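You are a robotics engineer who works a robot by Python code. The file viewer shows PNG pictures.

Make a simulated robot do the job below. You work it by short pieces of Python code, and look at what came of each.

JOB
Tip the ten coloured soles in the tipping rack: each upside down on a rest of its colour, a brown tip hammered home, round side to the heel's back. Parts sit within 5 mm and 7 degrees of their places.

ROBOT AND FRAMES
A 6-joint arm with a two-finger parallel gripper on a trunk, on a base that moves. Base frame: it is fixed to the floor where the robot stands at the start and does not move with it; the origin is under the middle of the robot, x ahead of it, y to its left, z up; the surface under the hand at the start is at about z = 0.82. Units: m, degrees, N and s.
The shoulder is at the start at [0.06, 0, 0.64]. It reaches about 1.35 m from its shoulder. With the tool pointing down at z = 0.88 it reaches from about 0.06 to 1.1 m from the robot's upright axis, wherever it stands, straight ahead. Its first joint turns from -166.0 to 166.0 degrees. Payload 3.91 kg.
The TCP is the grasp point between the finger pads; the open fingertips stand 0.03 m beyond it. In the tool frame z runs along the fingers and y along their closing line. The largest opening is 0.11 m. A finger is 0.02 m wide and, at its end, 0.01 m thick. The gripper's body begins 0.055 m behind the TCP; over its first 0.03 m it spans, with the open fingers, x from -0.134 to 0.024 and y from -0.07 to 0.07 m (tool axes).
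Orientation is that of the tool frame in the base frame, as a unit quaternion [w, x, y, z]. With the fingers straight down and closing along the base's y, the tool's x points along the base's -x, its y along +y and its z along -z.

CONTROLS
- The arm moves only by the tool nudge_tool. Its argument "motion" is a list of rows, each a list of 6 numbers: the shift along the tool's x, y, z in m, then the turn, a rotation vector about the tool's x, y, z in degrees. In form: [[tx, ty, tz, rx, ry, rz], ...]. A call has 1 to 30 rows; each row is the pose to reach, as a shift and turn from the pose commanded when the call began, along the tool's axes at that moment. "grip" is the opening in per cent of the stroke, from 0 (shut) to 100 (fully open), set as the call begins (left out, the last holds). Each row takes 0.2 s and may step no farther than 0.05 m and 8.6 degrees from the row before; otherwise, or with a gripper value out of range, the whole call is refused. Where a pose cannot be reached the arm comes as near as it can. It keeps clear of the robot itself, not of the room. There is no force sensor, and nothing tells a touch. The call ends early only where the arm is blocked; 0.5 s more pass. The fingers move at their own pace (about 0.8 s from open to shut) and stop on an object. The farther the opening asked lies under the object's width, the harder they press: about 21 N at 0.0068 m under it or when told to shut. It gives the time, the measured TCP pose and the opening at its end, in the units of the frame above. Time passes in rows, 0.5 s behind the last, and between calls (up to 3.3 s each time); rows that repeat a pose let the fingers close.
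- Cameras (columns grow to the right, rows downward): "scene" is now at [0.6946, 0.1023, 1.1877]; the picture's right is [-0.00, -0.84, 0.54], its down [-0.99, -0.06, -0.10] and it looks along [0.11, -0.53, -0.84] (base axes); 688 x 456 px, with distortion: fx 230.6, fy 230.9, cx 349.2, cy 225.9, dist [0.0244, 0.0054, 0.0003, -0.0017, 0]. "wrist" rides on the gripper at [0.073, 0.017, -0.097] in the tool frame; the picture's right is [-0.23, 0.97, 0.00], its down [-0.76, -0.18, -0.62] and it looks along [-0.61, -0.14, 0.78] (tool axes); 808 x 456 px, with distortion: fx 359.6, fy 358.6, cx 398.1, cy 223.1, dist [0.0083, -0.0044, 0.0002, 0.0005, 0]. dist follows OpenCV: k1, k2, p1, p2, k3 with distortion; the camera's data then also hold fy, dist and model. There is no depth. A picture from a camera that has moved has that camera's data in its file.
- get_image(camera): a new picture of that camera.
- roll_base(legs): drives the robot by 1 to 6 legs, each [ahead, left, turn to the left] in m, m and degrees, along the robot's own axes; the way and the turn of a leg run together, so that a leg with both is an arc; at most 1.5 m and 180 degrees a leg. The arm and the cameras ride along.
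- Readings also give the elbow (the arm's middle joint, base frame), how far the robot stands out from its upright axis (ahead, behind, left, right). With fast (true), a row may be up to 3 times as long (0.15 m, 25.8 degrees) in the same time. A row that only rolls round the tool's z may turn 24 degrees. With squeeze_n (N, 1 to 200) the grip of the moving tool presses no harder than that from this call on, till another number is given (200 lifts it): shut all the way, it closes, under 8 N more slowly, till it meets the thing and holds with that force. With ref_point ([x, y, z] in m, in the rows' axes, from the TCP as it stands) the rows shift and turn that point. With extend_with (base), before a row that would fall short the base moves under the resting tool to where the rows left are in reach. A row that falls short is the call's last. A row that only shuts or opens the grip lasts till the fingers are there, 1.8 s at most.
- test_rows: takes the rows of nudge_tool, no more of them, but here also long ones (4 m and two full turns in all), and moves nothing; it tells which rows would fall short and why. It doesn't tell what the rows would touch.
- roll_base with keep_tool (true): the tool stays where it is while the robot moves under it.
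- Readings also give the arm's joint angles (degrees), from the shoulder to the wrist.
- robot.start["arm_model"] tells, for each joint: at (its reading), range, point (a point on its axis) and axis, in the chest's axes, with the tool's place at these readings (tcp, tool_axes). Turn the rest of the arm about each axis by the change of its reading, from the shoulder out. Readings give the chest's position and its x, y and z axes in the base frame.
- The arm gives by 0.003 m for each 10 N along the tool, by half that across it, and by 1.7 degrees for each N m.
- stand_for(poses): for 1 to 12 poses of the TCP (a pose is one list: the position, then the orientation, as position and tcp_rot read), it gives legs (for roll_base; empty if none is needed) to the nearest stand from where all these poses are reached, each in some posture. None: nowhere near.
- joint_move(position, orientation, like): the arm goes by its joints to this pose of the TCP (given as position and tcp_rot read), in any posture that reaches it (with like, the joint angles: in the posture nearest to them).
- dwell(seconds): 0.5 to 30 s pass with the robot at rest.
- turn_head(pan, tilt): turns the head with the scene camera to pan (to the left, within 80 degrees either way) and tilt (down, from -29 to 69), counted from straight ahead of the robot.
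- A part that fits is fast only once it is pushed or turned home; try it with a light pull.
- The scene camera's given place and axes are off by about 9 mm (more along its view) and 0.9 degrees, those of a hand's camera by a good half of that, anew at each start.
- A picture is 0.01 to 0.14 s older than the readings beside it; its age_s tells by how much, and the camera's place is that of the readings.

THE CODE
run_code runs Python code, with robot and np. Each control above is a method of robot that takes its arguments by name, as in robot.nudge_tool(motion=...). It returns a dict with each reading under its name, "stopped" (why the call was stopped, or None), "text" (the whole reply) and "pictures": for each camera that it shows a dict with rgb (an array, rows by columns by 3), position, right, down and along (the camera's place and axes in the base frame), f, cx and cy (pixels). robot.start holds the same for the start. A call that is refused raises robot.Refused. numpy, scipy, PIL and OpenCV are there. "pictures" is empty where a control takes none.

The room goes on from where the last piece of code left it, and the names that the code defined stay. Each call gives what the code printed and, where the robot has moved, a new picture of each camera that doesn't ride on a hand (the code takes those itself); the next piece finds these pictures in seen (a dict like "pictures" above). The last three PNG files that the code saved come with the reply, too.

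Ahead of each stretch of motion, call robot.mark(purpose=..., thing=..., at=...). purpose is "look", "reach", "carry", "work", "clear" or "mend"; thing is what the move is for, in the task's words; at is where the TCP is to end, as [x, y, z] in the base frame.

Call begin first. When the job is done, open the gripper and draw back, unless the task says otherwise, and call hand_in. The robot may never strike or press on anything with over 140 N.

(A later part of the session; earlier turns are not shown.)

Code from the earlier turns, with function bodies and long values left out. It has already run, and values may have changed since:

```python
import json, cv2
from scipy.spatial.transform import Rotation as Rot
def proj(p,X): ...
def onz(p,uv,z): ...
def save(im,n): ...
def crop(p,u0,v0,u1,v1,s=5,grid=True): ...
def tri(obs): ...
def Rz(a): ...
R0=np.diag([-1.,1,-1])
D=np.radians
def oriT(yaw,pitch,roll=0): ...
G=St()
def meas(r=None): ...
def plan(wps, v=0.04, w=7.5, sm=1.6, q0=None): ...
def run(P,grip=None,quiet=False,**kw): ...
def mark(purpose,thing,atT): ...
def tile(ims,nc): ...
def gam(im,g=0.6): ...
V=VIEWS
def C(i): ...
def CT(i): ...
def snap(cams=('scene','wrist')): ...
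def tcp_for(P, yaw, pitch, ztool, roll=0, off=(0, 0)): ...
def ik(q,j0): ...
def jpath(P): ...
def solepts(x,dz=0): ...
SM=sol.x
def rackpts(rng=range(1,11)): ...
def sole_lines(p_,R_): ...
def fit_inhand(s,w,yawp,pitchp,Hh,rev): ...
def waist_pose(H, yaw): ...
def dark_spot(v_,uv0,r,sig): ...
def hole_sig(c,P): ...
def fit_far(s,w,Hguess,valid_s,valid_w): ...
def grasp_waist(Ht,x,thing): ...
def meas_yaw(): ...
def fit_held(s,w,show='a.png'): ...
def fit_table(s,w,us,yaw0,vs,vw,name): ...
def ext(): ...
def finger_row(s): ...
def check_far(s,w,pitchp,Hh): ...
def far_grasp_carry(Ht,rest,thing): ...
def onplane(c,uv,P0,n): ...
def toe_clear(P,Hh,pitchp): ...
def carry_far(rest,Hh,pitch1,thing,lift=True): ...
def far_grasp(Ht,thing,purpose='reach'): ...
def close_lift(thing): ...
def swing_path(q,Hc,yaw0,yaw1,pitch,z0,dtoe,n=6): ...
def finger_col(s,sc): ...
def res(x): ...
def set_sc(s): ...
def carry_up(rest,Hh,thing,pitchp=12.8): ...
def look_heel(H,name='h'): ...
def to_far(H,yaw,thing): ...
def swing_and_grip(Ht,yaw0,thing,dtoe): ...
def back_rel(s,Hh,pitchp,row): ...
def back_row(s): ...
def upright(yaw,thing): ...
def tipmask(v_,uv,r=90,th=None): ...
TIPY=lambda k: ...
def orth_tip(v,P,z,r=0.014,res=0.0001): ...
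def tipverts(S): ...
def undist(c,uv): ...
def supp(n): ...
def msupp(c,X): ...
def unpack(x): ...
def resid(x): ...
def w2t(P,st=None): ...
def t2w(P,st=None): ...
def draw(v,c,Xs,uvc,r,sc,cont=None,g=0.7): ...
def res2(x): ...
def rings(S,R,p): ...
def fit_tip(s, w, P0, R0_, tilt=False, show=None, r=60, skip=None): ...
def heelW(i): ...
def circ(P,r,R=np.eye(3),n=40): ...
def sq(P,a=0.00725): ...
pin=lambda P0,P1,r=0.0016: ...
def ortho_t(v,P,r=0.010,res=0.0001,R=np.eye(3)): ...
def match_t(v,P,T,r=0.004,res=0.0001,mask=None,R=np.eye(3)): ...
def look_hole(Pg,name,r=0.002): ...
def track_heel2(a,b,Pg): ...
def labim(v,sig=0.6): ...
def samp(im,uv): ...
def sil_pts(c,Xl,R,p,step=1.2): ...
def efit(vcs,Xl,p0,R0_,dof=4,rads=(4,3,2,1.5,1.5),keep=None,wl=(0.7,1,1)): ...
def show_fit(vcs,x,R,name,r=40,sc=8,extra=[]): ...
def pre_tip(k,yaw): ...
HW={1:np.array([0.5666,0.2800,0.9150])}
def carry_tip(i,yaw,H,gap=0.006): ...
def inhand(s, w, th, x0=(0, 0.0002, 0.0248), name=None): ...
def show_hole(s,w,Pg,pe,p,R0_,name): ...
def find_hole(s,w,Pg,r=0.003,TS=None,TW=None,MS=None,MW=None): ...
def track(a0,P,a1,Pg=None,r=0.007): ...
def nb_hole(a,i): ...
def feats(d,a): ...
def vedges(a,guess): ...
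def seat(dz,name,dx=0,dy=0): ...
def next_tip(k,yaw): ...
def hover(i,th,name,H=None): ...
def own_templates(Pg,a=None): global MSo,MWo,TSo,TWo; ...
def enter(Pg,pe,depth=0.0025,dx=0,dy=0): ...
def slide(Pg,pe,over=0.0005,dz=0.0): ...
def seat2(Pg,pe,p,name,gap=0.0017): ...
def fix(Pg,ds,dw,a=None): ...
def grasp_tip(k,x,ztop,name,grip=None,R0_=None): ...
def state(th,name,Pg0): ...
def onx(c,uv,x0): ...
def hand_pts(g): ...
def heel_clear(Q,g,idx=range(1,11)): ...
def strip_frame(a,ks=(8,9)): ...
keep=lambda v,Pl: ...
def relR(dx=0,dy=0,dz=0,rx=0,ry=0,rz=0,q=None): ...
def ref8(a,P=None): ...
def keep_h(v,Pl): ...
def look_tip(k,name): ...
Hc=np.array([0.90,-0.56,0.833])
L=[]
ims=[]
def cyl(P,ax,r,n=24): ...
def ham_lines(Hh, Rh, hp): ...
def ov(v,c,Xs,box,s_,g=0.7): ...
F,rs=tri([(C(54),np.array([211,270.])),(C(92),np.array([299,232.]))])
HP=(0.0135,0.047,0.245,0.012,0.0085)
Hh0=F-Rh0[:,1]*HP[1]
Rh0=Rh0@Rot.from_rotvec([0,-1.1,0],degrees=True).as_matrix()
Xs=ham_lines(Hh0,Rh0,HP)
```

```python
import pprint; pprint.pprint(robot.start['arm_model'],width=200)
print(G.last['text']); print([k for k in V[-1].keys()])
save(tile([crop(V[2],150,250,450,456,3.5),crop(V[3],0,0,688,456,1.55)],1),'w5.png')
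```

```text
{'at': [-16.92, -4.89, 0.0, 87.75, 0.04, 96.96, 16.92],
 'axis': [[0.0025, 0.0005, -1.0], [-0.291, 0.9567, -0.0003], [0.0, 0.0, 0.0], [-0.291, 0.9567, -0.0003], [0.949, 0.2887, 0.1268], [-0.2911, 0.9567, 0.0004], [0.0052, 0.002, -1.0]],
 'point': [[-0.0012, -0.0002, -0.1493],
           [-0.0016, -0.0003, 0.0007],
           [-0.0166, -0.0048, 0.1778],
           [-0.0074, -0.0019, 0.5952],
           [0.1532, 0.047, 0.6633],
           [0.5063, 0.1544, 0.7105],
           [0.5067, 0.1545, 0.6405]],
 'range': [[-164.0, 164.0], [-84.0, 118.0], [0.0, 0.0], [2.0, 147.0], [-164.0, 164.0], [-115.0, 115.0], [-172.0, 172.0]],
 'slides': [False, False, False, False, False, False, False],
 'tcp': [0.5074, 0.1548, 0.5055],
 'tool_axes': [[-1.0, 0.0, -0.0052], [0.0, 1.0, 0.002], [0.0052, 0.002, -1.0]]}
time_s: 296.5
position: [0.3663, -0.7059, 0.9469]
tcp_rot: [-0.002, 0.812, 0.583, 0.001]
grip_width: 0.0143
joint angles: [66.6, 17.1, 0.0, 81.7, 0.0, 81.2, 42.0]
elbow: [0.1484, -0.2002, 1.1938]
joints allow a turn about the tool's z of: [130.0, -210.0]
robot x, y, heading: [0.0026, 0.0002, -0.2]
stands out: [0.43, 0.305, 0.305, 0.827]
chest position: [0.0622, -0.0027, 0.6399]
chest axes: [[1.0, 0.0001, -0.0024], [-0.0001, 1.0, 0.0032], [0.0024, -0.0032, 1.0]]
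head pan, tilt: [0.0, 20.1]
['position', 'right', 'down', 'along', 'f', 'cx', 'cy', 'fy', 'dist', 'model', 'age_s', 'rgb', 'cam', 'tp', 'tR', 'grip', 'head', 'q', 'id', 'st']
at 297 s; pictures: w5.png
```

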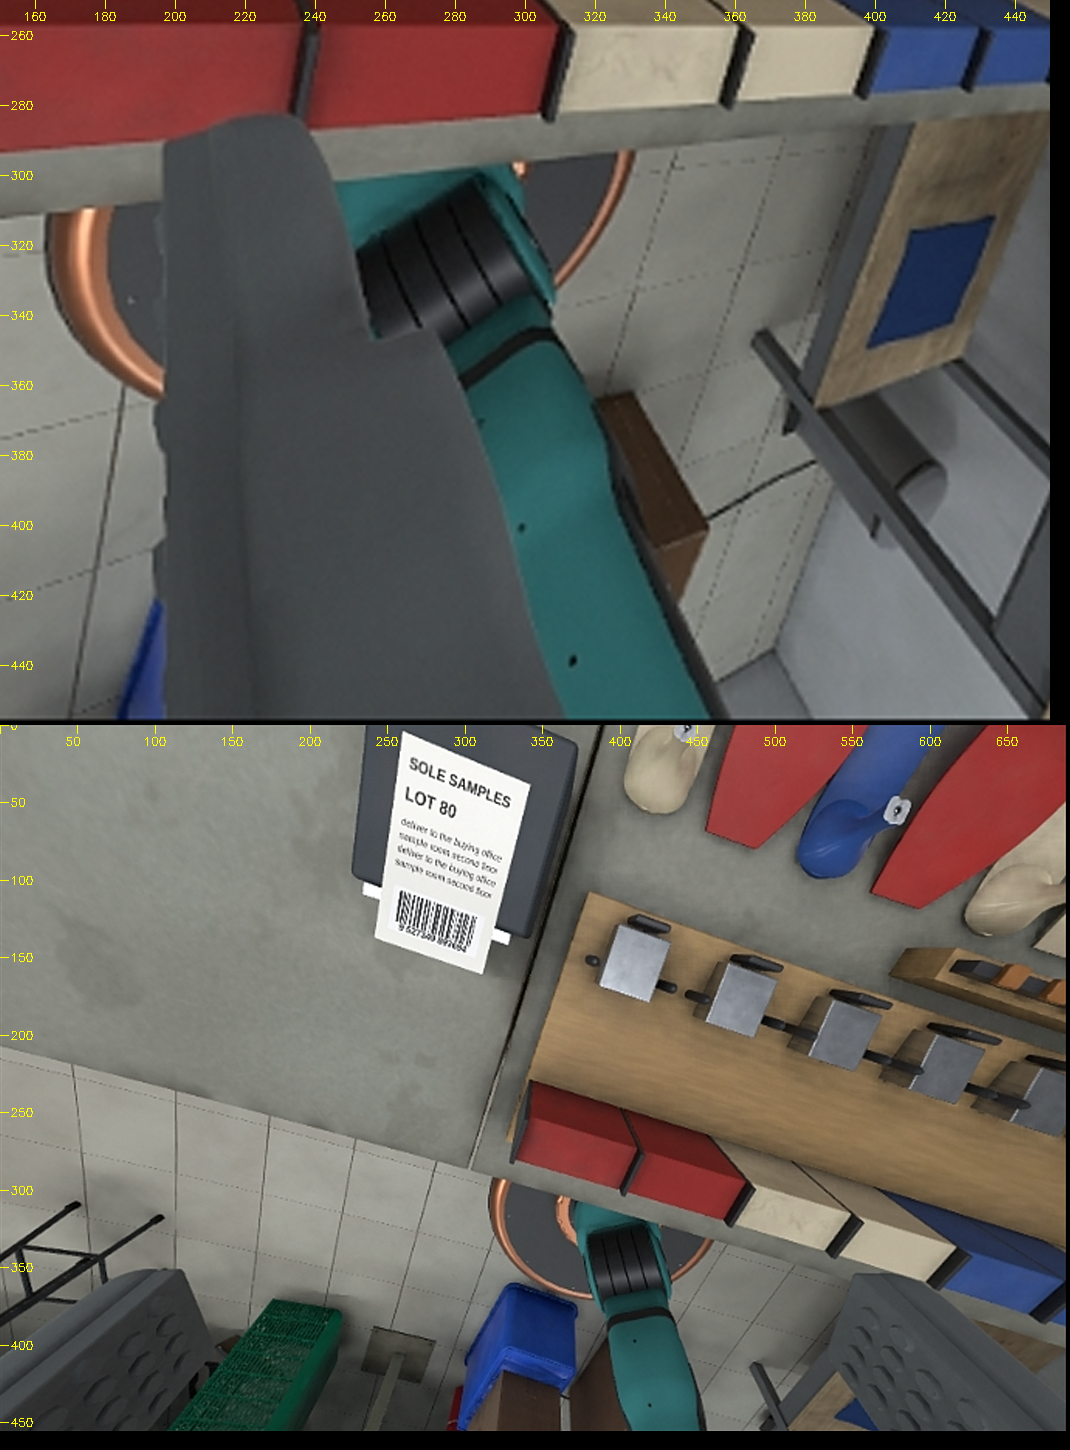

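```python
cw=CT(132)
print('body',np.round(onx(cw,[[72,360],[738,266],[808,333],[2,450],[808,408],[400,455]],0.024)*1e3,1))
print('at z=-55',np.round(onz(cw,[[72,360],[738,266],[400,312]],-0.055)*1e3,1))
sp=solepts(SM)
for k,v in (sp.items() if isinstance(sp,dict) else enumerate(sp)): print(k,np.round(v,4))
rpp=rackpts()
for k,v in (rpp.items() if isinstance(rpp,dict) else enumerate(rpp)):
    if '3' in str(k): print(k,np.round(v,4))
save(tile([V[i]['rgb'] for i in (179,199,180,200)],2),'w6.png')
```

```text
body [[ 24.  -52.7 -56.9]
 [ 24.   54.1 -57.5]
 [ 24.   54.1 -68.1]
 [ 24.  -52.8 -71.4]
 [ 24.   48.1 -75.7]
 [ 24.    7.2 -76.7]]
at z=-55 [[ 21.6 -56.6 -55. ]
 [ 20.9  56.7 -55. ]
 [ 21.5   6.7 -55. ]]
0 [-0.217   0.0295 -0.047 ]
1 [-0.214   0.0307 -0.0459]
2 [-0.211   0.0319 -0.0448]
3 [-0.208   0.0331 -0.0437]
4 [-0.205   0.034  -0.0426]
5 [-0.202   0.0349 -0.0414]
6 [-0.199   0.0358 -0.0403]
7 [-0.196   0.0367 -0.0392]
8 [-0.193   0.0376 -0.0381]
9 [-0.19    0.0385 -0.037 ]
10 [-0.187   0.0393 -0.0359]
11 [-0.184   0.04   -0.0348]
12 [-0.181   0.0406 -0.0338]
13 [-0.178   0.0413 -0.0328]
14 [-0.175   0.0417 -0.0322]
15 [-0.172   0.042  -0.0315]
16 [-0.169   0.0424 -0.0309]
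17 [-0.166   0.0426 -0.0303]
18 [-0.163   0.0428 -0.0297]
19 [-0.16    0.0429 -0.0291]
20 [-0.157   0.043  -0.0285]
21 [-0.154   0.0428 -0.0279]
22 [-0.151   0.0427 -0.0273]
23 [-0.148   0.0425 -0.0267]
24 [-0.145   0.042  -0.0262]
25 [-0.142   0.0416 -0.0256]
26 [-0.139   0.0411 -0.025 ]
27 [-0.136   0.0404 -0.0247]
28 [-0.133   0.0397 -0.0247]
29 [-0.13    0.0389 -0.0247]
30 [-0.127   0.0381 -0.0247]
31 [-0.124   0.0372 -0.0248]
32 [-0.121   0.0363 -0.0249]
33 [-0.118   0.0353 -0.0251]
34 [-0.115   0.0343 -0.0258]
35 [-0.112   0.0332 -0.0265]
36 [-0.109   0.0321 -0.0273]
37 [-0.106  0.031 -0.028]
38 [-0.103   0.03   -0.0288]
39 [-0.1     0.029  -0.0295]
40 [-0.097   0.028  -0.0303]
41 [-0.094   0.0272 -0.031 ]
42 [-0.091   0.0263 -0.0317]
43 [-0.088   0.0254 -0.0324]
44 [-0.085   0.025  -0.0331]
45 [-0.082   0.0245 -0.0338]
46 [-0.079   0.024  -0.0345]
47 [-0.076   0.0237 -0.0352]
48 [-0.073   0.0236 -0.036 ]
49 [-0.07    0.0234 -0.0367]
50 [-0.067   0.0233 -0.0375]
51 [-0.064   0.0234 -0.0383]
52 [-0.061   0.0234 -0.0391]
53 [-0.058   0.0234 -0.0398]
54 [-0.055   0.0236 -0.0406]
55 [-0.052   0.0237 -0.0413]
56 [-0.049   0.0239 -0.042 ]
57 [-0.046   0.0241 -0.0427]
58 [-0.043   0.0244 -0.0434]
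59 [-0.04    0.0247 -0.0441]
60 [-0.037   0.0249 -0.0447]
61 [-0.034   0.025  -0.0452]
62 [-0.031   0.0252 -0.0457]
63 [-0.028   0.0253 -0.0461]
64 [-0.025   0.0255 -0.0465]
65 [-0.022   0.0257 -0.0469]
66 [-0.019   0.0259 -0.0473]
67 [-0.016   0.0261 -0.0477]
68 [-0.013   0.0263 -0.0481]
69 [-0.217  -0.0132 -0.047 ]
70 [-0.214  -0.015  -0.0459]
71 [-0.211  -0.0168 -0.0448]
72 [-0.208  -0.0186 -0.0437]
73 [-0.205  -0.02   -0.0426]
74 [-0.202  -0.0215 -0.0414]
75 [-0.199  -0.023  -0.0403]
76 [-0.196  -0.0245 -0.0392]
77 [-0.193  -0.0259 -0.0381]
78 [-0.19   -0.0274 -0.037 ]
79 [-0.187  -0.0288 -0.0359]
80 [-0.184  -0.0301 -0.0348]
81 [-0.181  -0.0314 -0.0338]
82 [-0.178  -0.0327 -0.0328]
83 [-0.175  -0.0337 -0.0322]
84 [-0.172  -0.0347 -0.0315]
85 [-0.169  -0.0357 -0.0309]
86 [-0.166  -0.0366 -0.0303]
87 [-0.163  -0.0373 -0.0297]
88 [-0.16   -0.038  -0.0291]
89 [-0.157  -0.0386 -0.0285]
90 [-0.154  -0.0389 -0.0279]
91 [-0.151  -0.0392 -0.0273]
92 [-0.148  -0.0395 -0.0267]
93 [-0.145  -0.0394 -0.0262]
94 [-0.142  -0.0392 -0.0256]
95 [-0.139  -0.0391 -0.025 ]
96 [-0.136  -0.0387 -0.0247]
97 [-0.133  -0.0382 -0.0247]
98 [-0.13   -0.0377 -0.0247]
99 [-0.127  -0.0372 -0.0247]
100 [-0.124  -0.0364 -0.0248]
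101 [-0.121  -0.0356 -0.0249]
102 [-0.118  -0.0349 -0.0251]
103 [-0.115  -0.034  -0.0258]
104 [-0.112  -0.0331 -0.0265]
105 [-0.109  -0.0322 -0.0273]
106 [-0.106  -0.0313 -0.028 ]
107 [-0.103  -0.0304 -0.0288]
108 [-0.1    -0.0295 -0.0295]
109 [-0.097  -0.0287 -0.0303]
110 [-0.094 -0.028 -0.031]
111 [-0.091  -0.0273 -0.0317]
112 [-0.088  -0.0266 -0.0324]
113 [-0.085  -0.026  -0.0331]
114 [-0.082  -0.0254 -0.0338]
115 [-0.079  -0.0248 -0.0345]
116 [-0.076  -0.0244 -0.0352]
117 [-0.073  -0.0242 -0.036 ]
118 [-0.07   -0.0239 -0.0367]
119 [-0.067  -0.0236 -0.0375]
120 [-0.064  -0.0234 -0.0383]
121 [-0.061  -0.0233 -0.0391]
122 [-0.058  -0.0231 -0.0398]
123 [-0.055  -0.023  -0.0406]
124 [-0.052  -0.0229 -0.0413]
125 [-0.049  -0.0229 -0.042 ]
126 [-0.046  -0.0229 -0.0427]
127 [-0.043  -0.023  -0.0434]
128 [-0.04   -0.023  -0.0441]
129 [-0.037  -0.0231 -0.0447]
130 [-0.034  -0.023  -0.0452]
131 [-0.031  -0.023  -0.0457]
132 [-0.028  -0.0229 -0.0461]
133 [-0.025  -0.0234 -0.0465]
134 [-0.022  -0.0238 -0.0469]
135 [-0.019  -0.0243 -0.0473]
136 [-0.016  -0.0247 -0.0477]
137 [-0.013  -0.0252 -0.0481]
3 [0.5838 0.2576 0.8594]
13 [0.5849 0.1655 0.8595]
23 [0.5859 0.0734 0.8596]
30 [0.5395 0.0239 0.8686]
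31 [ 0.54   -0.019   0.8687]
32 [0.5864 0.0245 0.8596]
33 [ 0.5869 -0.0186  0.8597]
34 [0.555  0.0346 0.8774]
35 [ 0.5557 -0.0294  0.8774]
36 [0.5932 0.003  0.8709]
37 [ 0.4371 -0.0445  0.9236]
38 [ 0.3987 -0.045   0.9241]
39 [ 0.4377 -0.0446  0.8413]
43 [ 0.5879 -0.1107  0.8597]
53 [ 0.5889 -0.2027  0.8598]
63 [ 0.5899 -0.2948  0.8599]
73 [ 0.5909 -0.3868  0.86  ]
83 [ 0.592  -0.4789  0.86  ]
93 [ 0.593  -0.571   0.8601]
at 297 s; pictures: w6.png
```

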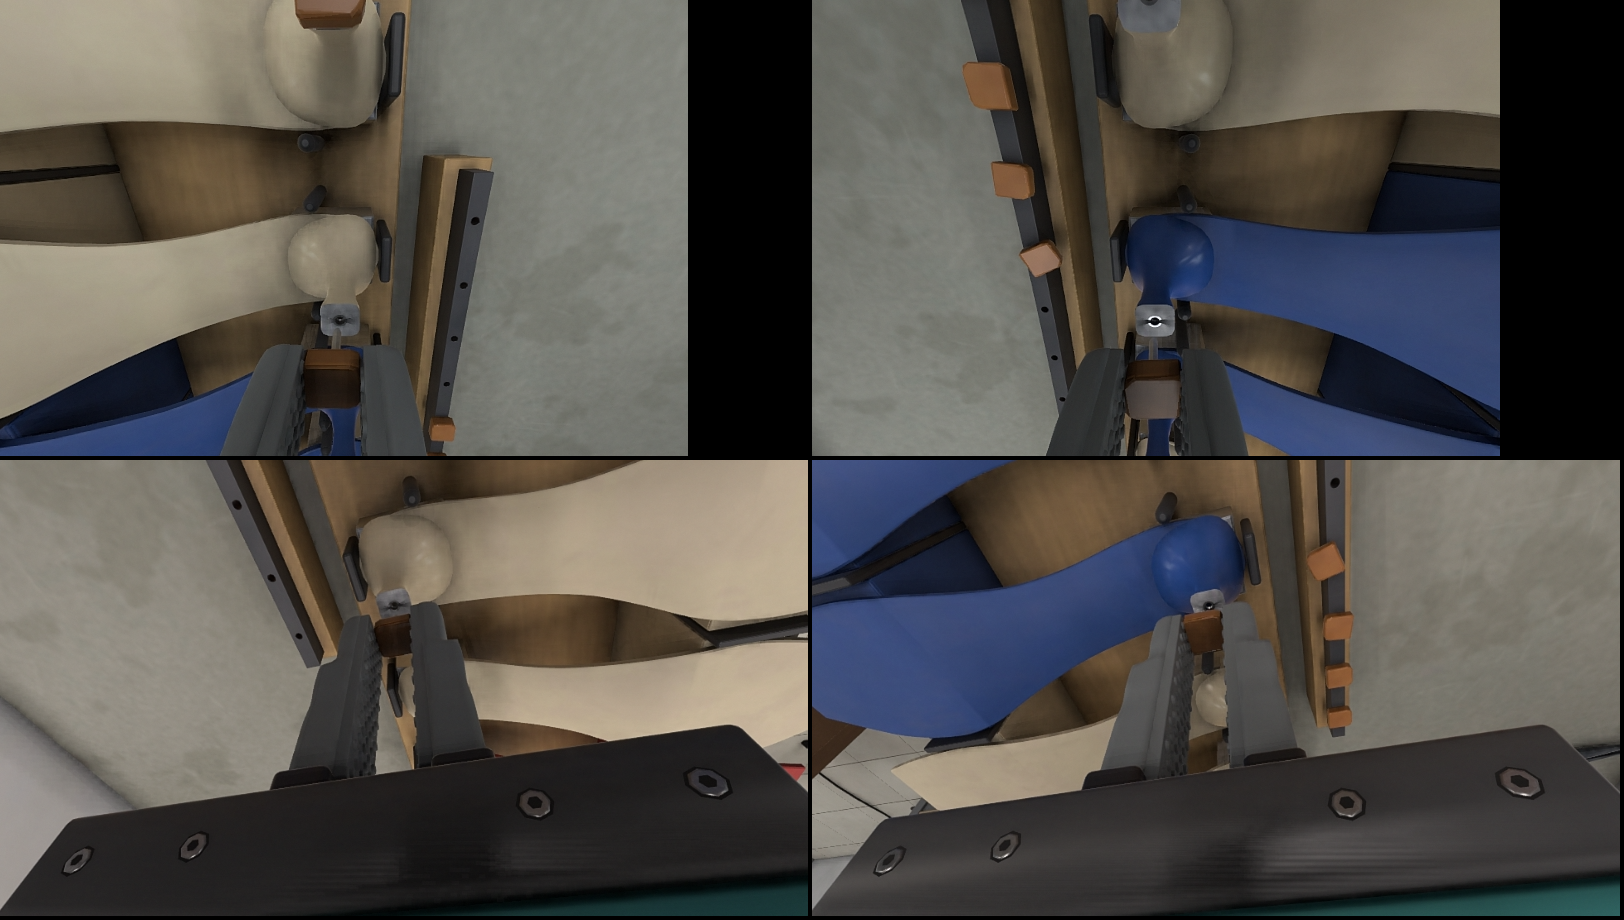

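```python
from scipy.spatial import cKDTree
def boxpts(x,y,z,st=0.008):
    g=[np.linspace(a,b,max(2,int(np.ceil((b-a)/st))+1)) for a,b in (x,y,z)]; P=np.stack(np.meshgrid(*g,indexing='ij'),-1).reshape(-1,3)
    e=np.zeros(len(P),bool)
    for k,(a,b) in enumerate((x,y,z)): e|=np.isclose(P[:,k],a)|np.isclose(P[:,k],b)
    return P[e]
sph=np.random.RandomState(0).randn(500,3); sph/=np.linalg.norm(sph,axis=1,keepdims=True)
HAND={'fing':boxpts((-.01,.01),(-.028,.028),(-.055,.03),0.006),'body':boxpts((-.024,.024),(-.058,.058),(-.085,-.055)),
 'neck':boxpts((-.04,.04),(-.058,.058),(-.15,-.078),0.012),'wrist':sph*0.064+[0,0,-0.205],
 'head':np.r_[boxpts((-.12,-.045),(-.036,.036),(-.085,-.03)),boxpts((-.09,-.045),(-.03,.03),(-.03,-.005)),boxpts((-.134,-.024),(-.036,.036),(-.11,-.055),0.012)],
 'wcam':boxpts((.04,.11),(-.018,.052),(-.14,-.083),0.01)}
# room as a cloud of top surfaces
E=[]
s_=sp[:69,0]; z_=sp[:69,2]+0.003; cs_,sn_=np.cos(D(10.9)),np.sin(D(10.9)); Xs_=s_*cs_+z_*sn_; Zs_=z_*cs_-s_*sn_; Ws_=(sp[:69,1]-sp[69:,1])/2
for i in range(1,11):
    H=HW[i].copy(); H[2]=0.915
    for x_,zz,w_ in zip(Xs_,Zs_,Ws_):
        for y_ in np.arange(-w_-0.003,w_+0.0031,0.004): E.append(H+[x_,y_,zz])
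    for zz,r_ in ((0.0057,.0076),(0,.0076),(-.008,.007),(-.016,.007),(-.024,.009),(-.03,.013),(-.036,.02),(-.044,.025)):
        for a in np.arange(-r_,r_+1e-6,r_/3):
            for b in np.arange(-r_,r_+1e-6,r_/3): E.append(H+[a,b,zz])
    for sg in (1,-1):
        E.append(H+[-0.015,sg*0.032,-0.036])
        for x_ in np.arange(-0.172,-0.132,0.004): E.append(H+[x_,sg*0.046,0.0095])
E=np.array(E)
E=np.r_[E,boxpts((0.515,0.665),(0.355,0.50),(0.89,0.90),0.006),boxpts((0.625,0.645),(-0.33,0.057),(0.87,0.876),0.005),boxpts((0.933,0.94),(-0.9,0.6),(0.82,1.3),0.02)]
ET=cKDTree(E)
HL=0.0395
def ham_in_tool(p,d,zg=0.014):
    u=np.array([-np.cos(D(p)),0,np.sin(D(p))]); return np.array([0,0,zg])+d*u,u
def strike_R(sg,h,tilt,tdir):
    z=np.array([np.cos(D(h)),np.sin(D(h)),0]); y=np.array([0,0,sg*1.]); R=np.c_[np.cross(y,z),y,z]
    # raise the side that lies toward tdir
    ax=np.array([np.sin(D(tdir)),-np.cos(D(tdir)),0]); return Rot.from_rotvec(ax*D(tilt)).as_matrix()@R
def strike_pose(i,R,Ch,sg,dz=0):
    F=Ch+[0,-sg*HL,0]; t=np.arccos(abs(R[2,1])); P=np.r_[HW[i][:2],0.9205+dz+0.0073*np.tan(t)]; return P-R@F
def clear(p0,R):
    return {k:ET.query(v@R.T+p0)[0].min() for k,v in HAND.items()}
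Ch,uh=ham_in_tool(45,0.035)
for tilt in (0,6,10):
  for sg in (1,-1):
    best=[]
    for h in range(-170,180,10):
        b=(-1,)
        for td in (range(0,360,30) if tilt else [0]):
            R=strike_R(sg,h,tilt,td); c=clear(strike_pose(6,R,Ch,sg),R); m=min(v for k,v in c.items() if k!='fing')
            if m>b[0]: b=(m,h,td,min(c,key=lambda k:c[k] if k!='fing' else 9))
        best.append(b)
    print(tilt,sg,' '.join('%d:%d(%d,%s)'%(b[1],b[0]*1e3,b[2],b[3]) for b in best if b[0]>0.006))
```

```text
0 1 -170:30(0,head) -160:18(0,head) -150:11(0,head) 130:15(0,body) 140:21(0,wcam) 150:26(0,body) 160:26(0,body) 170:28(0,body)
0 -1 -170:28(0,body) -160:26(0,body) -150:26(0,body) 150:10(0,head) 160:16(0,head) 170:28(0,head)
6 1 -170:34(90,head) -160:24(90,head) -150:19(90,head) -140:14(90,head) -130:12(90,head) -120:12(90,head) -110:12(90,head) -100:10(60,neck) 80:10(240,body) 130:16(330,body) 140:32(300,body) 150:36(330,body) 160:37(330,body) 170:39(330,body)
6 -1 -170:39(30,body) -160:37(30,body) -150:32(60,wcam) -140:7(90,wcam) -130:6(90,wcam) -120:6(90,body) 100:7(330,neck) 110:12(270,head) 120:12(270,head) 130:12(270,head) 140:14(270,head) 150:19(270,head) 160:23(270,head) 170:32(270,head)
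10 1 -170:37(60,head) -160:29(90,head) -150:25(90,head) -140:21(90,head) -130:19(90,head) -120:19(90,head) -110:19(90,head) -100:12(60,body) -50:11(120,neck) -40:11(150,neck) -30:10(150,neck) 50:9(210,neck) 60:10(210,head) 70:16(240,neck) 80:10(240,body) 130:16(300,body) 140:33(330,body) 150:42(330,head) 160:42(330,head) 170:41(0,head)
10 -1 -170:41(0,head) -160:42(30,head) -150:37(60,wcam) -140:20(90,wcam) -130:18(90,body) -120:7(60,body) -80:8(120,body) -70:13(120,wcam) -60:11(150,head) -50:9(150,wcam) 30:9(210,neck) 40:10(240,neck) 50:11(240,neck) 60:6(240,body) 100:10(300,body) 110:19(270,head) 120:19(270,head) 130:19(270,head) 140:21(270,head) 150:25(270,head) 160:28(270,head) 170:36(300,head)
at 297 s; pictures: none, as the robot has not moved
```

```python
def swing(p0,R,P,h,ang,L=0.24):
    # turn the hand about a level axis that lies L behind the tip; ang>0 lifts the hammer
    e=np.array([np.cos(D(h)),np.sin(D(h)),0]); piv=P-e*L; ax=np.array([e[1],-e[0],0]); Q=Rot.from_rotvec(ax*D(ang)).as_matrix()
    return piv+Q@(p0-piv),Q@R
Ch,uh=ham_in_tool(30,0.042,0.0235); print(Ch)
for tilt in (10,13,16):
  for sg in (1,-1):
    best=[]
    for h in range(-130,131,10):
        b=(-1,)
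        for td in range(0,360,15):
            if np.cos(D(td-h-180))<0.3: continue
            R=strike_R(sg,h,tilt,td); p0=strike_pose(6,R,Ch,sg); c=clear(*swing(p0,R,np.r_[HW[6][:2],0.92],h,-3)); m=min(v for k,v in c.items() if k!='fing')
            if m>b[0]: b=(m,h,td,min(c,key=lambda k:c[k] if k!='fing' else 9))
        best.append(b)
    print(tilt,sg,' '.join('%d:%d(%d,%s)'%(b[1],b[0]*1e3,b[2],b[3]) for b in best if b[0]>0.007))
```

```text
[-0.0364  0.      0.0445]
10 1 -130:11(90,head) -120:10(90,head) -110:10(90,head) -100:11(90,head) -90:7(75,body) -60:8(105,head) -50:16(135,neck) -40:10(135,neck) 80:10(255,head) 120:9(285,body) 130:18(240,body)
10 -1 -130:13(90,wcam) -120:10(75,body) -80:9(120,head) -70:8(120,neck) 40:8(240,neck) 50:8(240,wcam) 60:9(240,body) 100:11(270,head) 110:11(270,head) 120:10(270,head) 130:11(270,head)
13 1 -130:16(90,head) -120:15(90,head) -110:15(90,head) -100:16(90,head) -90:8(60,body) -60:10(120,body) -50:17(135,body) -40:18(135,neck) -30:13(150,neck) -20:7(165,neck) -10:8(165,neck) 0:7(165,neck) 20:7(180,neck) 60:9(225,head) 70:12(240,head) 80:15(270,neck) 120:10(300,body) 130:18(285,body)
13 -1 -130:20(75,body) -120:11(75,body) -80:15(105,head) -70:13(120,head) -60:9(135,head) -20:7(180,neck) 0:7(195,neck) 10:8(195,neck) 20:7(195,neck) 30:13(210,neck) 40:14(225,wcam) 50:16(240,wcam) 60:10(240,body) 100:16(270,head) 110:16(270,head) 120:15(270,head) 130:16(270,head)
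16 1 -130:21(90,head) -120:20(90,head) -110:20(90,head) -100:20(90,head) -90:8(45,body) -60:11(105,body) -50:18(120,body) -40:25(150,neck) -30:21(150,neck) -20:15(165,neck) -10:15(165,neck) 0:14(165,neck) 10:12(165,neck) 20:14(180,body) 30:13(180,neck) 40:12(210,body) 50:9(225,neck) 60:14(240,neck) 70:16(240,head) 80:20(270,head) 120:11(270,body) 130:19(285,body)
16 -1 -130:21(75,body) -120:12(75,body) -80:19(105,head) -70:17(120,head) -60:15(120,neck) -50:9(135,neck) -40:12(150,body) -30:13(180,neck) -20:14(180,body) -10:12(195,neck) 0:14(195,body) 10:15(195,neck) 20:15(195,neck) 30:20(210,neck) 40:22(225,wcam) 50:19(240,body) 60:11(255,body) 100:20(270,head) 110:20(270,head) 120:20(270,head) 130:20(270,head)
at 297 s; pictures: none, as the robot has not moved
```

```python
HAND['wcam']=boxpts((.045,.105),(-.01,.042),(-.135,-.078),0.008)
HAND['neck']=boxpts((-.03,.03),(-.056,.056),(-.15,-.078),0.01)
HAND['head']=np.r_[boxpts((-.11,-.045),(-.034,.034),(-.085,-.045)),boxpts((-.08,-.045),(-.034,.034),(-.045,-.008)),boxpts((-.12,-.024),(-.034,.034),(-.11,-.065),0.012)]
Ch,uh=ham_in_tool(30,0.040,0.0235)
def q_of(p0,R,yref=None):
    r=Rot.from_matrix(R@R0.T).as_euler('ZYX',degrees=True); q=np.r_[p0,r[0],-r[1],r[2]]
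    assert np.allclose(oriT(*q[3:]),R,atol=1e-6); return q
for sg,hs in ((-1,(35,40,45,50)),(1,(-40,-45,-50))):
  for h in hs:
    for tilt in (10,12):
        b=(-1,)
        for td in range(0,360,10):
            if np.cos(D(td-h-180))<0.8: continue
            R=strike_R(sg,h,tilt,td); p0=strike_pose(6,R,Ch,sg); c=clear(*swing(p0,R,np.r_[HW[6][:2],0.92],h,-4)); m=min(v for k,v in c.items() if k!='fing')
            if m>b[0]: b=(m,td,{k:int(v*1e3) for k,v in c.items()})
        print(sg,h,tilt,b[1:])
R=strike_R(-1,43,12,228); print(q_of(strike_pose(10,R,Ch,-1),R))
qpick=tcp_for([0.861,-0.5507,0.8325],0.8,30,0.0235); print(qpick)
P=plan([qpick],v=0.04); J=jpath(P); j=J[-1][:7]; print(np.round(J[-1],1))
Ra_=oriT(*qpick[3:]); 
from scipy.spatial.transform import Slerp
sl=Slerp([0,1],Rot.from_matrix([Ra_,R])); p10=strike_pose(10,R,Ch,-1,0.06); pa=qpick[:3]+[-0.05,0,0.12]
for t in np.linspace(0,1,9):
    j,e=ik(q_of(pa+(p10-pa)*t,sl(t).as_matrix()),j); print(round(t,2),np.round(j,0),round(e,3))
for i in range(10,0,-1):
    p0=strike_pose(i,R,Ch,-1); j,e=ik(q_of(p0,R),j); j2,e2=ik(q_of(*swing(p0,R,np.r_[HW[i][:2],0.92],43,20)),j); print(i,np.round(j,0),np.round(j2,0),round(e,3),round(e2,3))
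```

```text
-1 35 10 (220, {'fing': 18, 'body': 10, 'neck': 9, 'wrist': 18, 'head': 16, 'wcam': 17})
-1 35 12 (220, {'fing': 18, 'body': 15, 'neck': 14, 'wrist': 25, 'head': 19, 'wcam': 21})
-1 40 10 (230, {'fing': 17, 'body': 13, 'neck': 11, 'wrist': 20, 'head': 14, 'wcam': 14})
-1 40 12 (230, {'fing': 17, 'body': 18, 'neck': 17, 'wrist': 29, 'head': 17, 'wcam': 20})
-1 45 10 (230, {'fing': 16, 'body': 17, 'neck': 11, 'wrist': 20, 'head': 16, 'wcam': 13})
-1 45 12 (230, {'fing': 16, 'body': 21, 'neck': 18, 'wrist': 29, 'head': 19, 'wcam': 17})
-1 50 10 (230, {'fing': 13, 'body': 16, 'neck': 18, 'wrist': 21, 'head': 16, 'wcam': 13})
-1 50 12 (230, {'fing': 16, 'body': 16, 'neck': 25, 'wrist': 29, 'head': 20, 'wcam': 18})
1 -40 10 (140, {'fing': 17, 'body': 14, 'neck': 11, 'wrist': 19, 'head': 17, 'wcam': 42})
1 -40 12 (140, {'fing': 17, 'body': 19, 'neck': 18, 'wrist': 28, 'head': 20, 'wcam': 46})
1 -45 10 (130, {'fing': 15, 'body': 18, 'neck': 12, 'wrist': 20, 'head': 16, 'wcam': 45})
1 -45 12 (130, {'fing': 16, 'body': 21, 'neck': 19, 'wrist': 28, 'head': 19, 'wcam': 49})
1 -50 10 (130, {'fing': 13, 'body': 15, 'neck': 19, 'wrist': 21, 'head': 16, 'wcam': 45})
1 -50 12 (130, {'fing': 16, 'body': 15, 'neck': 26, 'wrist': 30, 'head': 20, 'wcam': 50})
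[  0.5751  -0.5954   0.9703 133.1087  -1.0383 -78.0443]
[ 0.8493 -0.5509  0.8529  0.8    30.      0.    ]
[ 58.7  32.   -0.   71.9  23.4  54.7 -50.5   0. ]
0.0 [ 61.  27.  -0.  68.  22.  64. -49.] 0.0
0.12 [ 64.  23.  -0.  75.  32.  57. -70.] 0.0
0.25 [ 67.  20.   0.  80.  44.  55. -94.] 0.0
0.38 [  70.   19.   -0.   83.   56.   57. -118.] 0.0
0.5 [  73.   19.   -0.   85.   65.   63. -139.] 0.0
0.62 [  76.   20.   -0.   85.   71.   72. -156.] 0.0
0.75 [  79.   21.   -0.   84.   74.   82. -172.] 0.0
0.88 [  81.   23.   -0.   82.   75.   93. -185.] 0.0
1.0 [  83.   25.   -0.   78.   74.  103. -198.] 0.0
10 [  83.   27.   -0.   83.   73.  101. -204.] [  85.   28.   -0.   81.   92.  110. -198.] 0.0 0.0
9 [  80.   19.   -0.   94.   73.   98. -207.] [  82.   20.   -0.   93.   91.  108. -203.] 0.0 0.0
8 [  76.   12.   -0.  104.   75.   94. -209.] [  79.   12.   -0.  104.   92.  105. -206.] 0.0 0.0
7 [  71.    5.   -0.  113.   77.   89. -209.] [  74.    5.   -0.  113.   93.  101. -208.] 0.0 0.0
6 [  65.   -2.   -0.  120.   80.   84. -209.] [  69.   -2.   -0.  120.   96.   96. -209.] 0.0 0.0
5 [  58.   -8.   -0.  126.   83.   77. -208.] [  62.   -8.   -0.  127.   99.   90. -210.] 0.0 0.0
4 [  48.  -13.   -0.  131.   88.   68. -207.] [  52.  -14.   -0.  132.  104.   82. -211.] 0.0 0.0
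3 [  36.  -17.   -0.  134.   93.   58. -206.] [  40.  -19.   -0.  136.  110.   71. -213.] 0.0 0.0
2 [  22.  -19.   -0.  135.  100.   45. -207.] [  26.  -21.   -0.  137.  118.   59. -218.] 0.0 0.0
1 [   7.  -18.   -0.  135.  111.   33. -212.] [  10.  -21.   -0.  137.  132.   47. -228.] 0.0 0.0
at 297 s; pictures: none, as the robot has not moved
```

```python
SG,HH,TILT,TD=1,-47,12,132
RS=strike_R(SG,HH,TILT,TD); print(q_of(strike_pose(10,RS,Ch,SG),RS))
j=np.array([62,5,0,105,23,-17,-90.])
for i in range(10,0,-1):
    p0=strike_pose(i,RS,Ch,SG); P=np.r_[HW[i][:2],0.92]; j,e=ik(q_of(p0,RS),j); j2,e2=ik(q_of(*swing(p0,RS,P,HH,20)),j); j3,e3=ik(q_of(*swing(p0,RS,P,HH,-4)),j)
    c=clear(*swing(p0,RS,P,HH,-4)); print(i,np.round(j,0),np.round(j2,0),np.round(j3[4:],0),round(e+e2,3),{k:int(v*1e3) for k,v in c.items()})
    if i==10: j10=j.copy()
print(J[-1])
```

```text
[   0.5789   -0.4986    0.9699 -137.0218   -0.2079   78.0018]
10 [ 63.  -1.   0. 120.  10. -17.  81.] [ 63.  -4.   0. 123.   5. -37.  86.] [ 13. -13.  79.] 0.0 {'fing': 16, 'body': 19, 'neck': 22, 'wrist': 29, 'head': 20, 'wcam': 49}
9 [ 55.  -7.   0. 126.  33. -19.  61.] [ 55. -10.   0. 129.  18. -38.  74.] [ 40. -16.  55.] 0.0 {'fing': 16, 'body': 20, 'neck': 21, 'wrist': 29, 'head': 20, 'wcam': 49}
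8 [ 45. -12.   0. 130.  54. -25.  43.] [ 44. -15.   0. 133.  34. -42.  60.] [ 61. -22.  37.] 0.0 {'fing': 16, 'body': 18, 'neck': 21, 'wrist': 29, 'head': 20, 'wcam': 49}
7 [ 33. -16.   0. 133.  70. -34.  32.] [ 31. -18.   0. 135.  49. -49.  47.] [ 76. -32.  27.] 0.0 {'fing': 16, 'body': 19, 'neck': 21, 'wrist': 29, 'head': 20, 'wcam': 49}
6 [ 20. -17.   0. 134.  80. -46.  26.] [ 16. -19.   0. 136.  61. -60.  38.] [ 85. -44.  23.] 0.0 {'fing': 16, 'body': 18, 'neck': 22, 'wrist': 29, 'head': 20, 'wcam': 49}
5 [  6. -16.   0. 133.  87. -58.  25.] [  2. -18.   0. 135.  70. -71.  33.] [ 91. -56.  23.] 0.0 {'fing': 16, 'body': 21, 'neck': 21, 'wrist': 29, 'head': 20, 'wcam': 49}
4 [ -6. -13.   0. 131.  93. -69.  26.] [-10. -14.   0. 132.  76. -82.  30.] [ 96. -66.  24.] 0.0 {'fing': 16, 'body': 17, 'neck': 21, 'wrist': 29, 'head': 20, 'wcam': 49}
3 [-17.  -8.   0. 127.  97. -78.  27.] [-21.  -8.   0. 127.  81. -91.  29.] [101. -76.  26.] 0.0 {'fing': 15, 'body': 20, 'neck': 22, 'wrist': 29, 'head': 20, 'wcam': 49}
2 [-25.  -3.   0. 121. 101. -85.  28.] [-28.  -2.   0. 121.  85. -98.  29.] [104. -83.  28.] 0.0 {'fing': 16, 'body': 19, 'neck': 20, 'wrist': 37, 'head': 20, 'wcam': 57}
1 [-32.   4.   0. 114. 104. -91.  29.] [ -35.    4.    0.  114.   88. -103.   27.] [107. -88.  29.] 0.0 {'fing': 16, 'body': 15, 'neck': 23, 'wrist': 73, 'head': 20, 'wcam': 67}
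[ 58.676   32.0398  -0.      71.9341  23.4446  54.6692 -50.5461   0.    ]
at 297 s; pictures: none, as the robot has not moved
```

```python
q=G.q.copy(); pre=tcp_for([0.861,-0.5507,0.8325],0.8,30,0.0235+0.04); print(pre)
wps=[np.r_[q[:2],q[2]+0.022,q[3:],0.02],[0.66,-0.55,0.965,-55,5,0],np.r_[tcp_for([0.861,-0.5507,0.8325],0.8,30,0.085)],np.r_[pre,0.02]]
P=plan(wps,sm=1.3); print(len(P),[int(1e3*min(clear(p_[:3],oriT(*p_[3:])).values())) for p_ in P])
mark('reach','hammer',qpick)
run(np.r_[np.tile(q,(2,1)),P],grip=0.044)
s,w=snap(); set_sc(s); print(s['id'],ext())
HP=(0.0135,0.0395,0.241,0.012,0.009); Hh0=np.array([0.901,-0.5502,0.8333]); Rh0=Rz(D(0.8))@Rot.from_rotvec([0,-1.0,0],degrees=True).as_matrix()
Xs=[w2t(X) for X in ham_lines(Hh0,Rh0,HP)]
save(ov(s,CT(s),Xs,(100,0,600,456),2.4),'x1.png'); save(ov(w,CT(w),Xs,(100,0,700,400),2.4),'x2.png')
```

```text
[ 0.8293 -0.5511  0.8875  0.8    30.      0.    ]
17 [3, 15, 16, 15, 23, 38, 56, 76, 88, 81, 78, 72, 65, 55, 44, 34, 31]
t 301.0 at [ 0.8278 -0.5511  0.8865] [ 0.6 29.9  0.1] err mm [-1.4  0.  -1. ] deg [-0.2 -0.1  0.1] grip 0.044 j [59.6, 29.2, 0.0, 72.5, 23.3, 56.9, -50.6] stop None
261 0.07154325253080651
at 301 s; pictures: scene, x1.png, x2.png
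```

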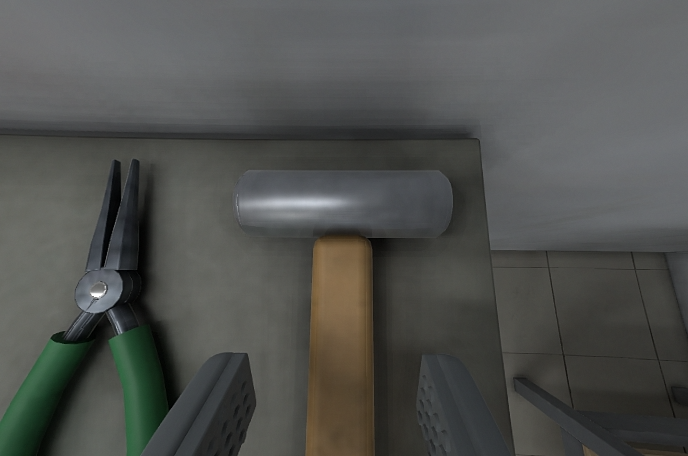

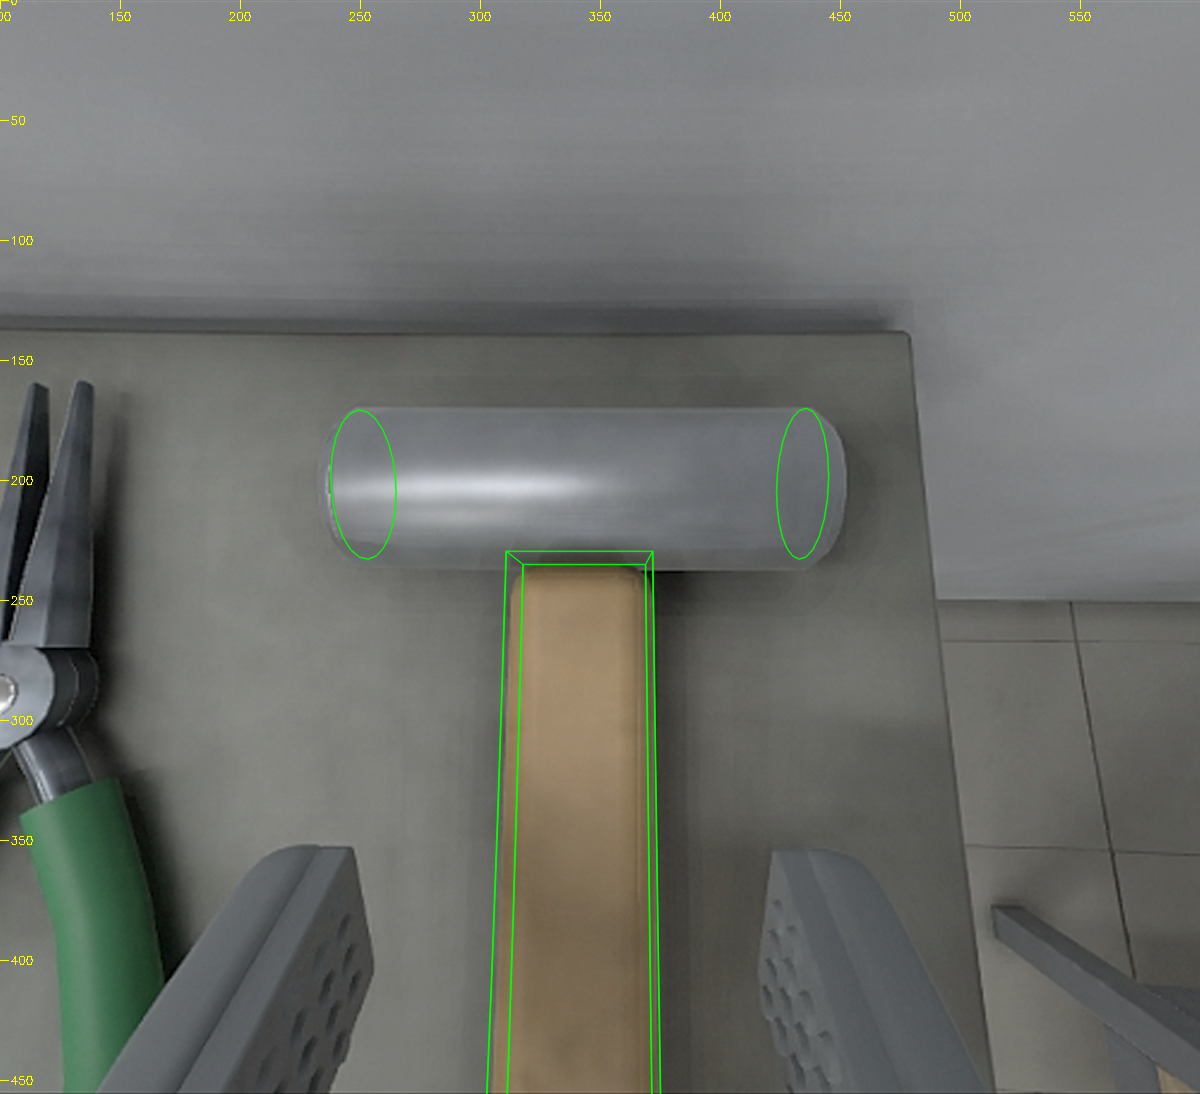

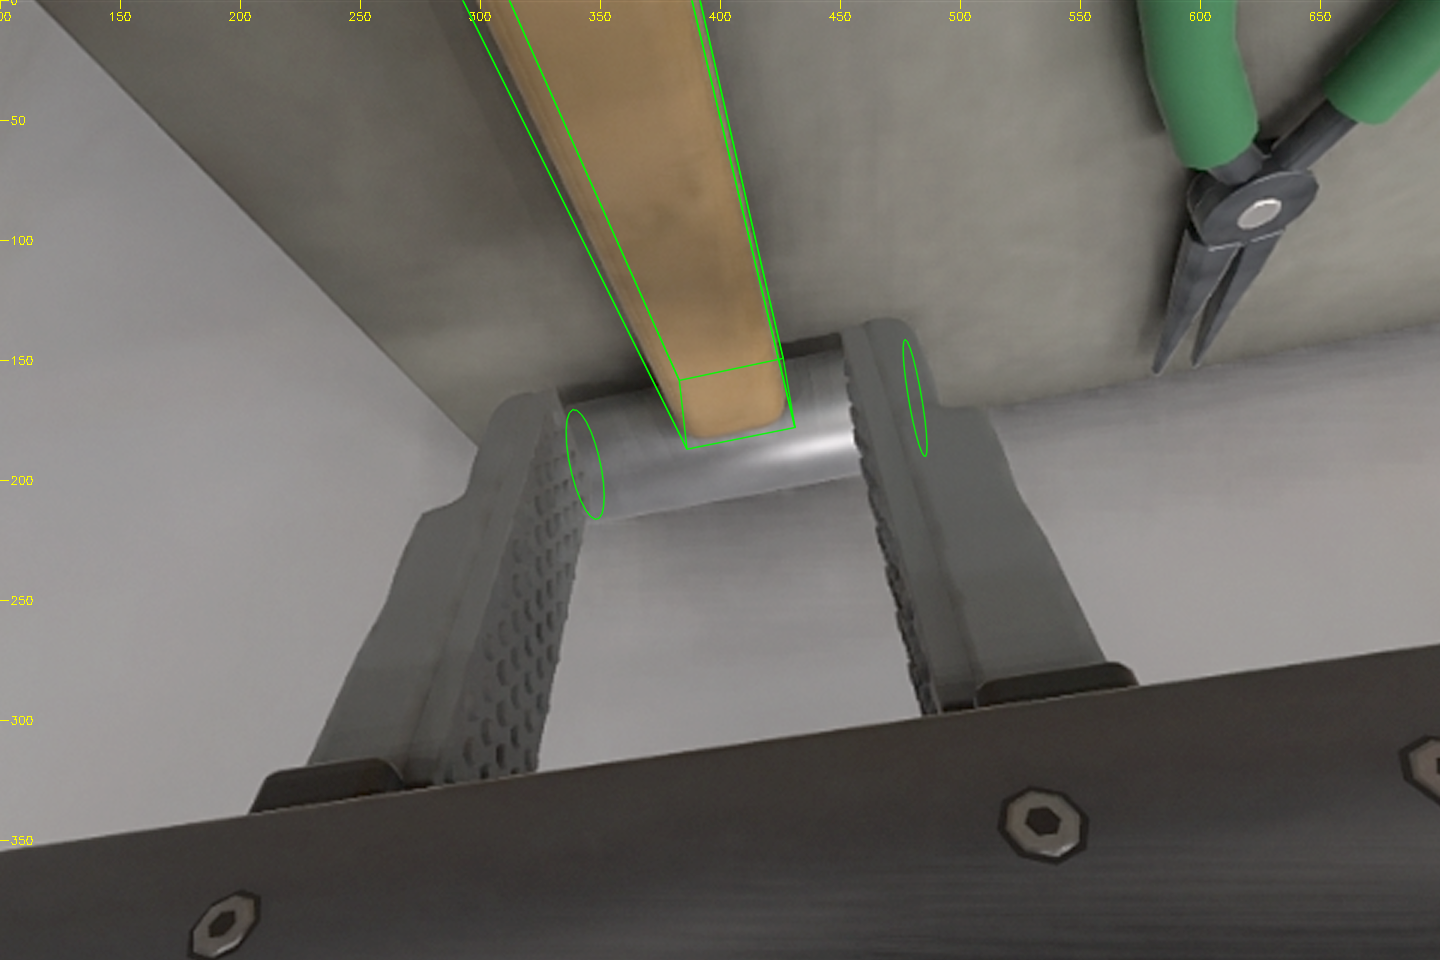

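```python
save(tile([gam(crop(s,220,160,300,250,8),0.7),gam(crop(s,390,160,470,250,8),0.7)],2),'x3.png')
save(tile([gam(crop(V[52],20,290,190,390,4.5),0.7),gam(crop(V[50],55,240,215,330,4.8),0.7),gam(crop(V[55],620,280,688,380,4.5),0.7),gam(crop(V[91],500,0,600,60,7),0.7)],2),'x4.png')
def headverts(r,hl,bv=0.002):
    return np.r_[cyl(np.array([0,hl-bv,0]),[0,1,0],r,32),cyl(np.array([0,bv-hl,0]),[0,1,0],r,32),cyl(np.array([0,hl,0]),[0,1,0],r-bv,32),cyl(np.array([0,-hl,0]),[0,1,0],r-bv,32)]
tp,tR=meas(); vcs=[(s,CT(s)),(w,CT(w))]
def keep_hd(v,Pl): return (np.abs(Pl[:,1])>0.015)&((np.abs(Pl[:,1])<0.027) if v['rgb'].shape[1]>700 else True)
for r_ in (0.0135,0.014,0.0145,0.015):
  for hl in (0.042,0.043,0.044):
    xh,Rh,md,ob=efit(vcs,headverts(r_,hl),w2t(Hh0)+[0,-0.0008,0],tR.T@Rh0,dof=4,rads=(5,4,3,2,1.5),keep=keep_hd); print(r_,hl,np.round(xh[:3]*1e3,1),round(xh[3],1),round(md,2),t2w(xh[:3]))
print('wall',onz(C(s),[[340,139],[470,139]],0.82))
```

```text
0.0135 0.042 [-37.4  -0.6  81.2] -0.4 0.1 [ 0.9007 -0.5508  0.8348]
0.0135 0.043 [-37.   -0.8  84.2] -0.3 0.07 [ 0.9019 -0.5509  0.8319]
0.0135 0.044 [-37.4   1.5  81. ] -0.4 0.07 [ 0.9006 -0.5486  0.8349]
0.014 0.042 [-36.8  -0.4  80.9] -0.6 0.18 [ 0.9    -0.5505  0.8347]
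0.014 0.043 [-36.7   0.8  80.5] -0.7 0.3 [ 0.8998 -0.5493  0.8351]
0.014 0.044 [-37.2   2.9  78.1] -0.3 0.07 [ 0.899  -0.5473  0.8374]
0.0145 0.042 [-36.3  -0.4  81.4] -0.3 0.07 [ 0.8999 -0.5505  0.8341]
0.0145 0.043 [-36.3   0.7  81.3] -0.3 0.07 [ 0.8999 -0.5494  0.8341]
0.0145 0.044 [-36.3  -3.7  81.4] -0.3 0.07 [ 0.8999 -0.5538  0.8341]
0.015 0.042 [-35.8  -1.   83.4] -0.1 0.23 [ 0.9004 -0.5511  0.832 ]
0.015 0.043 [-35.4  -0.8  85.3] -0.4 0.12 [ 0.901  -0.5509  0.8302]
0.015 0.044 [-35.9  -3.9  81.4] -0.4 0.09 [ 0.8996 -0.554   0.8338]
wall [[ 0.939  -0.5475  0.82  ]
 [ 0.9391 -0.6147  0.82  ]]
at 301 s; pictures: x3.png, x4.png
```

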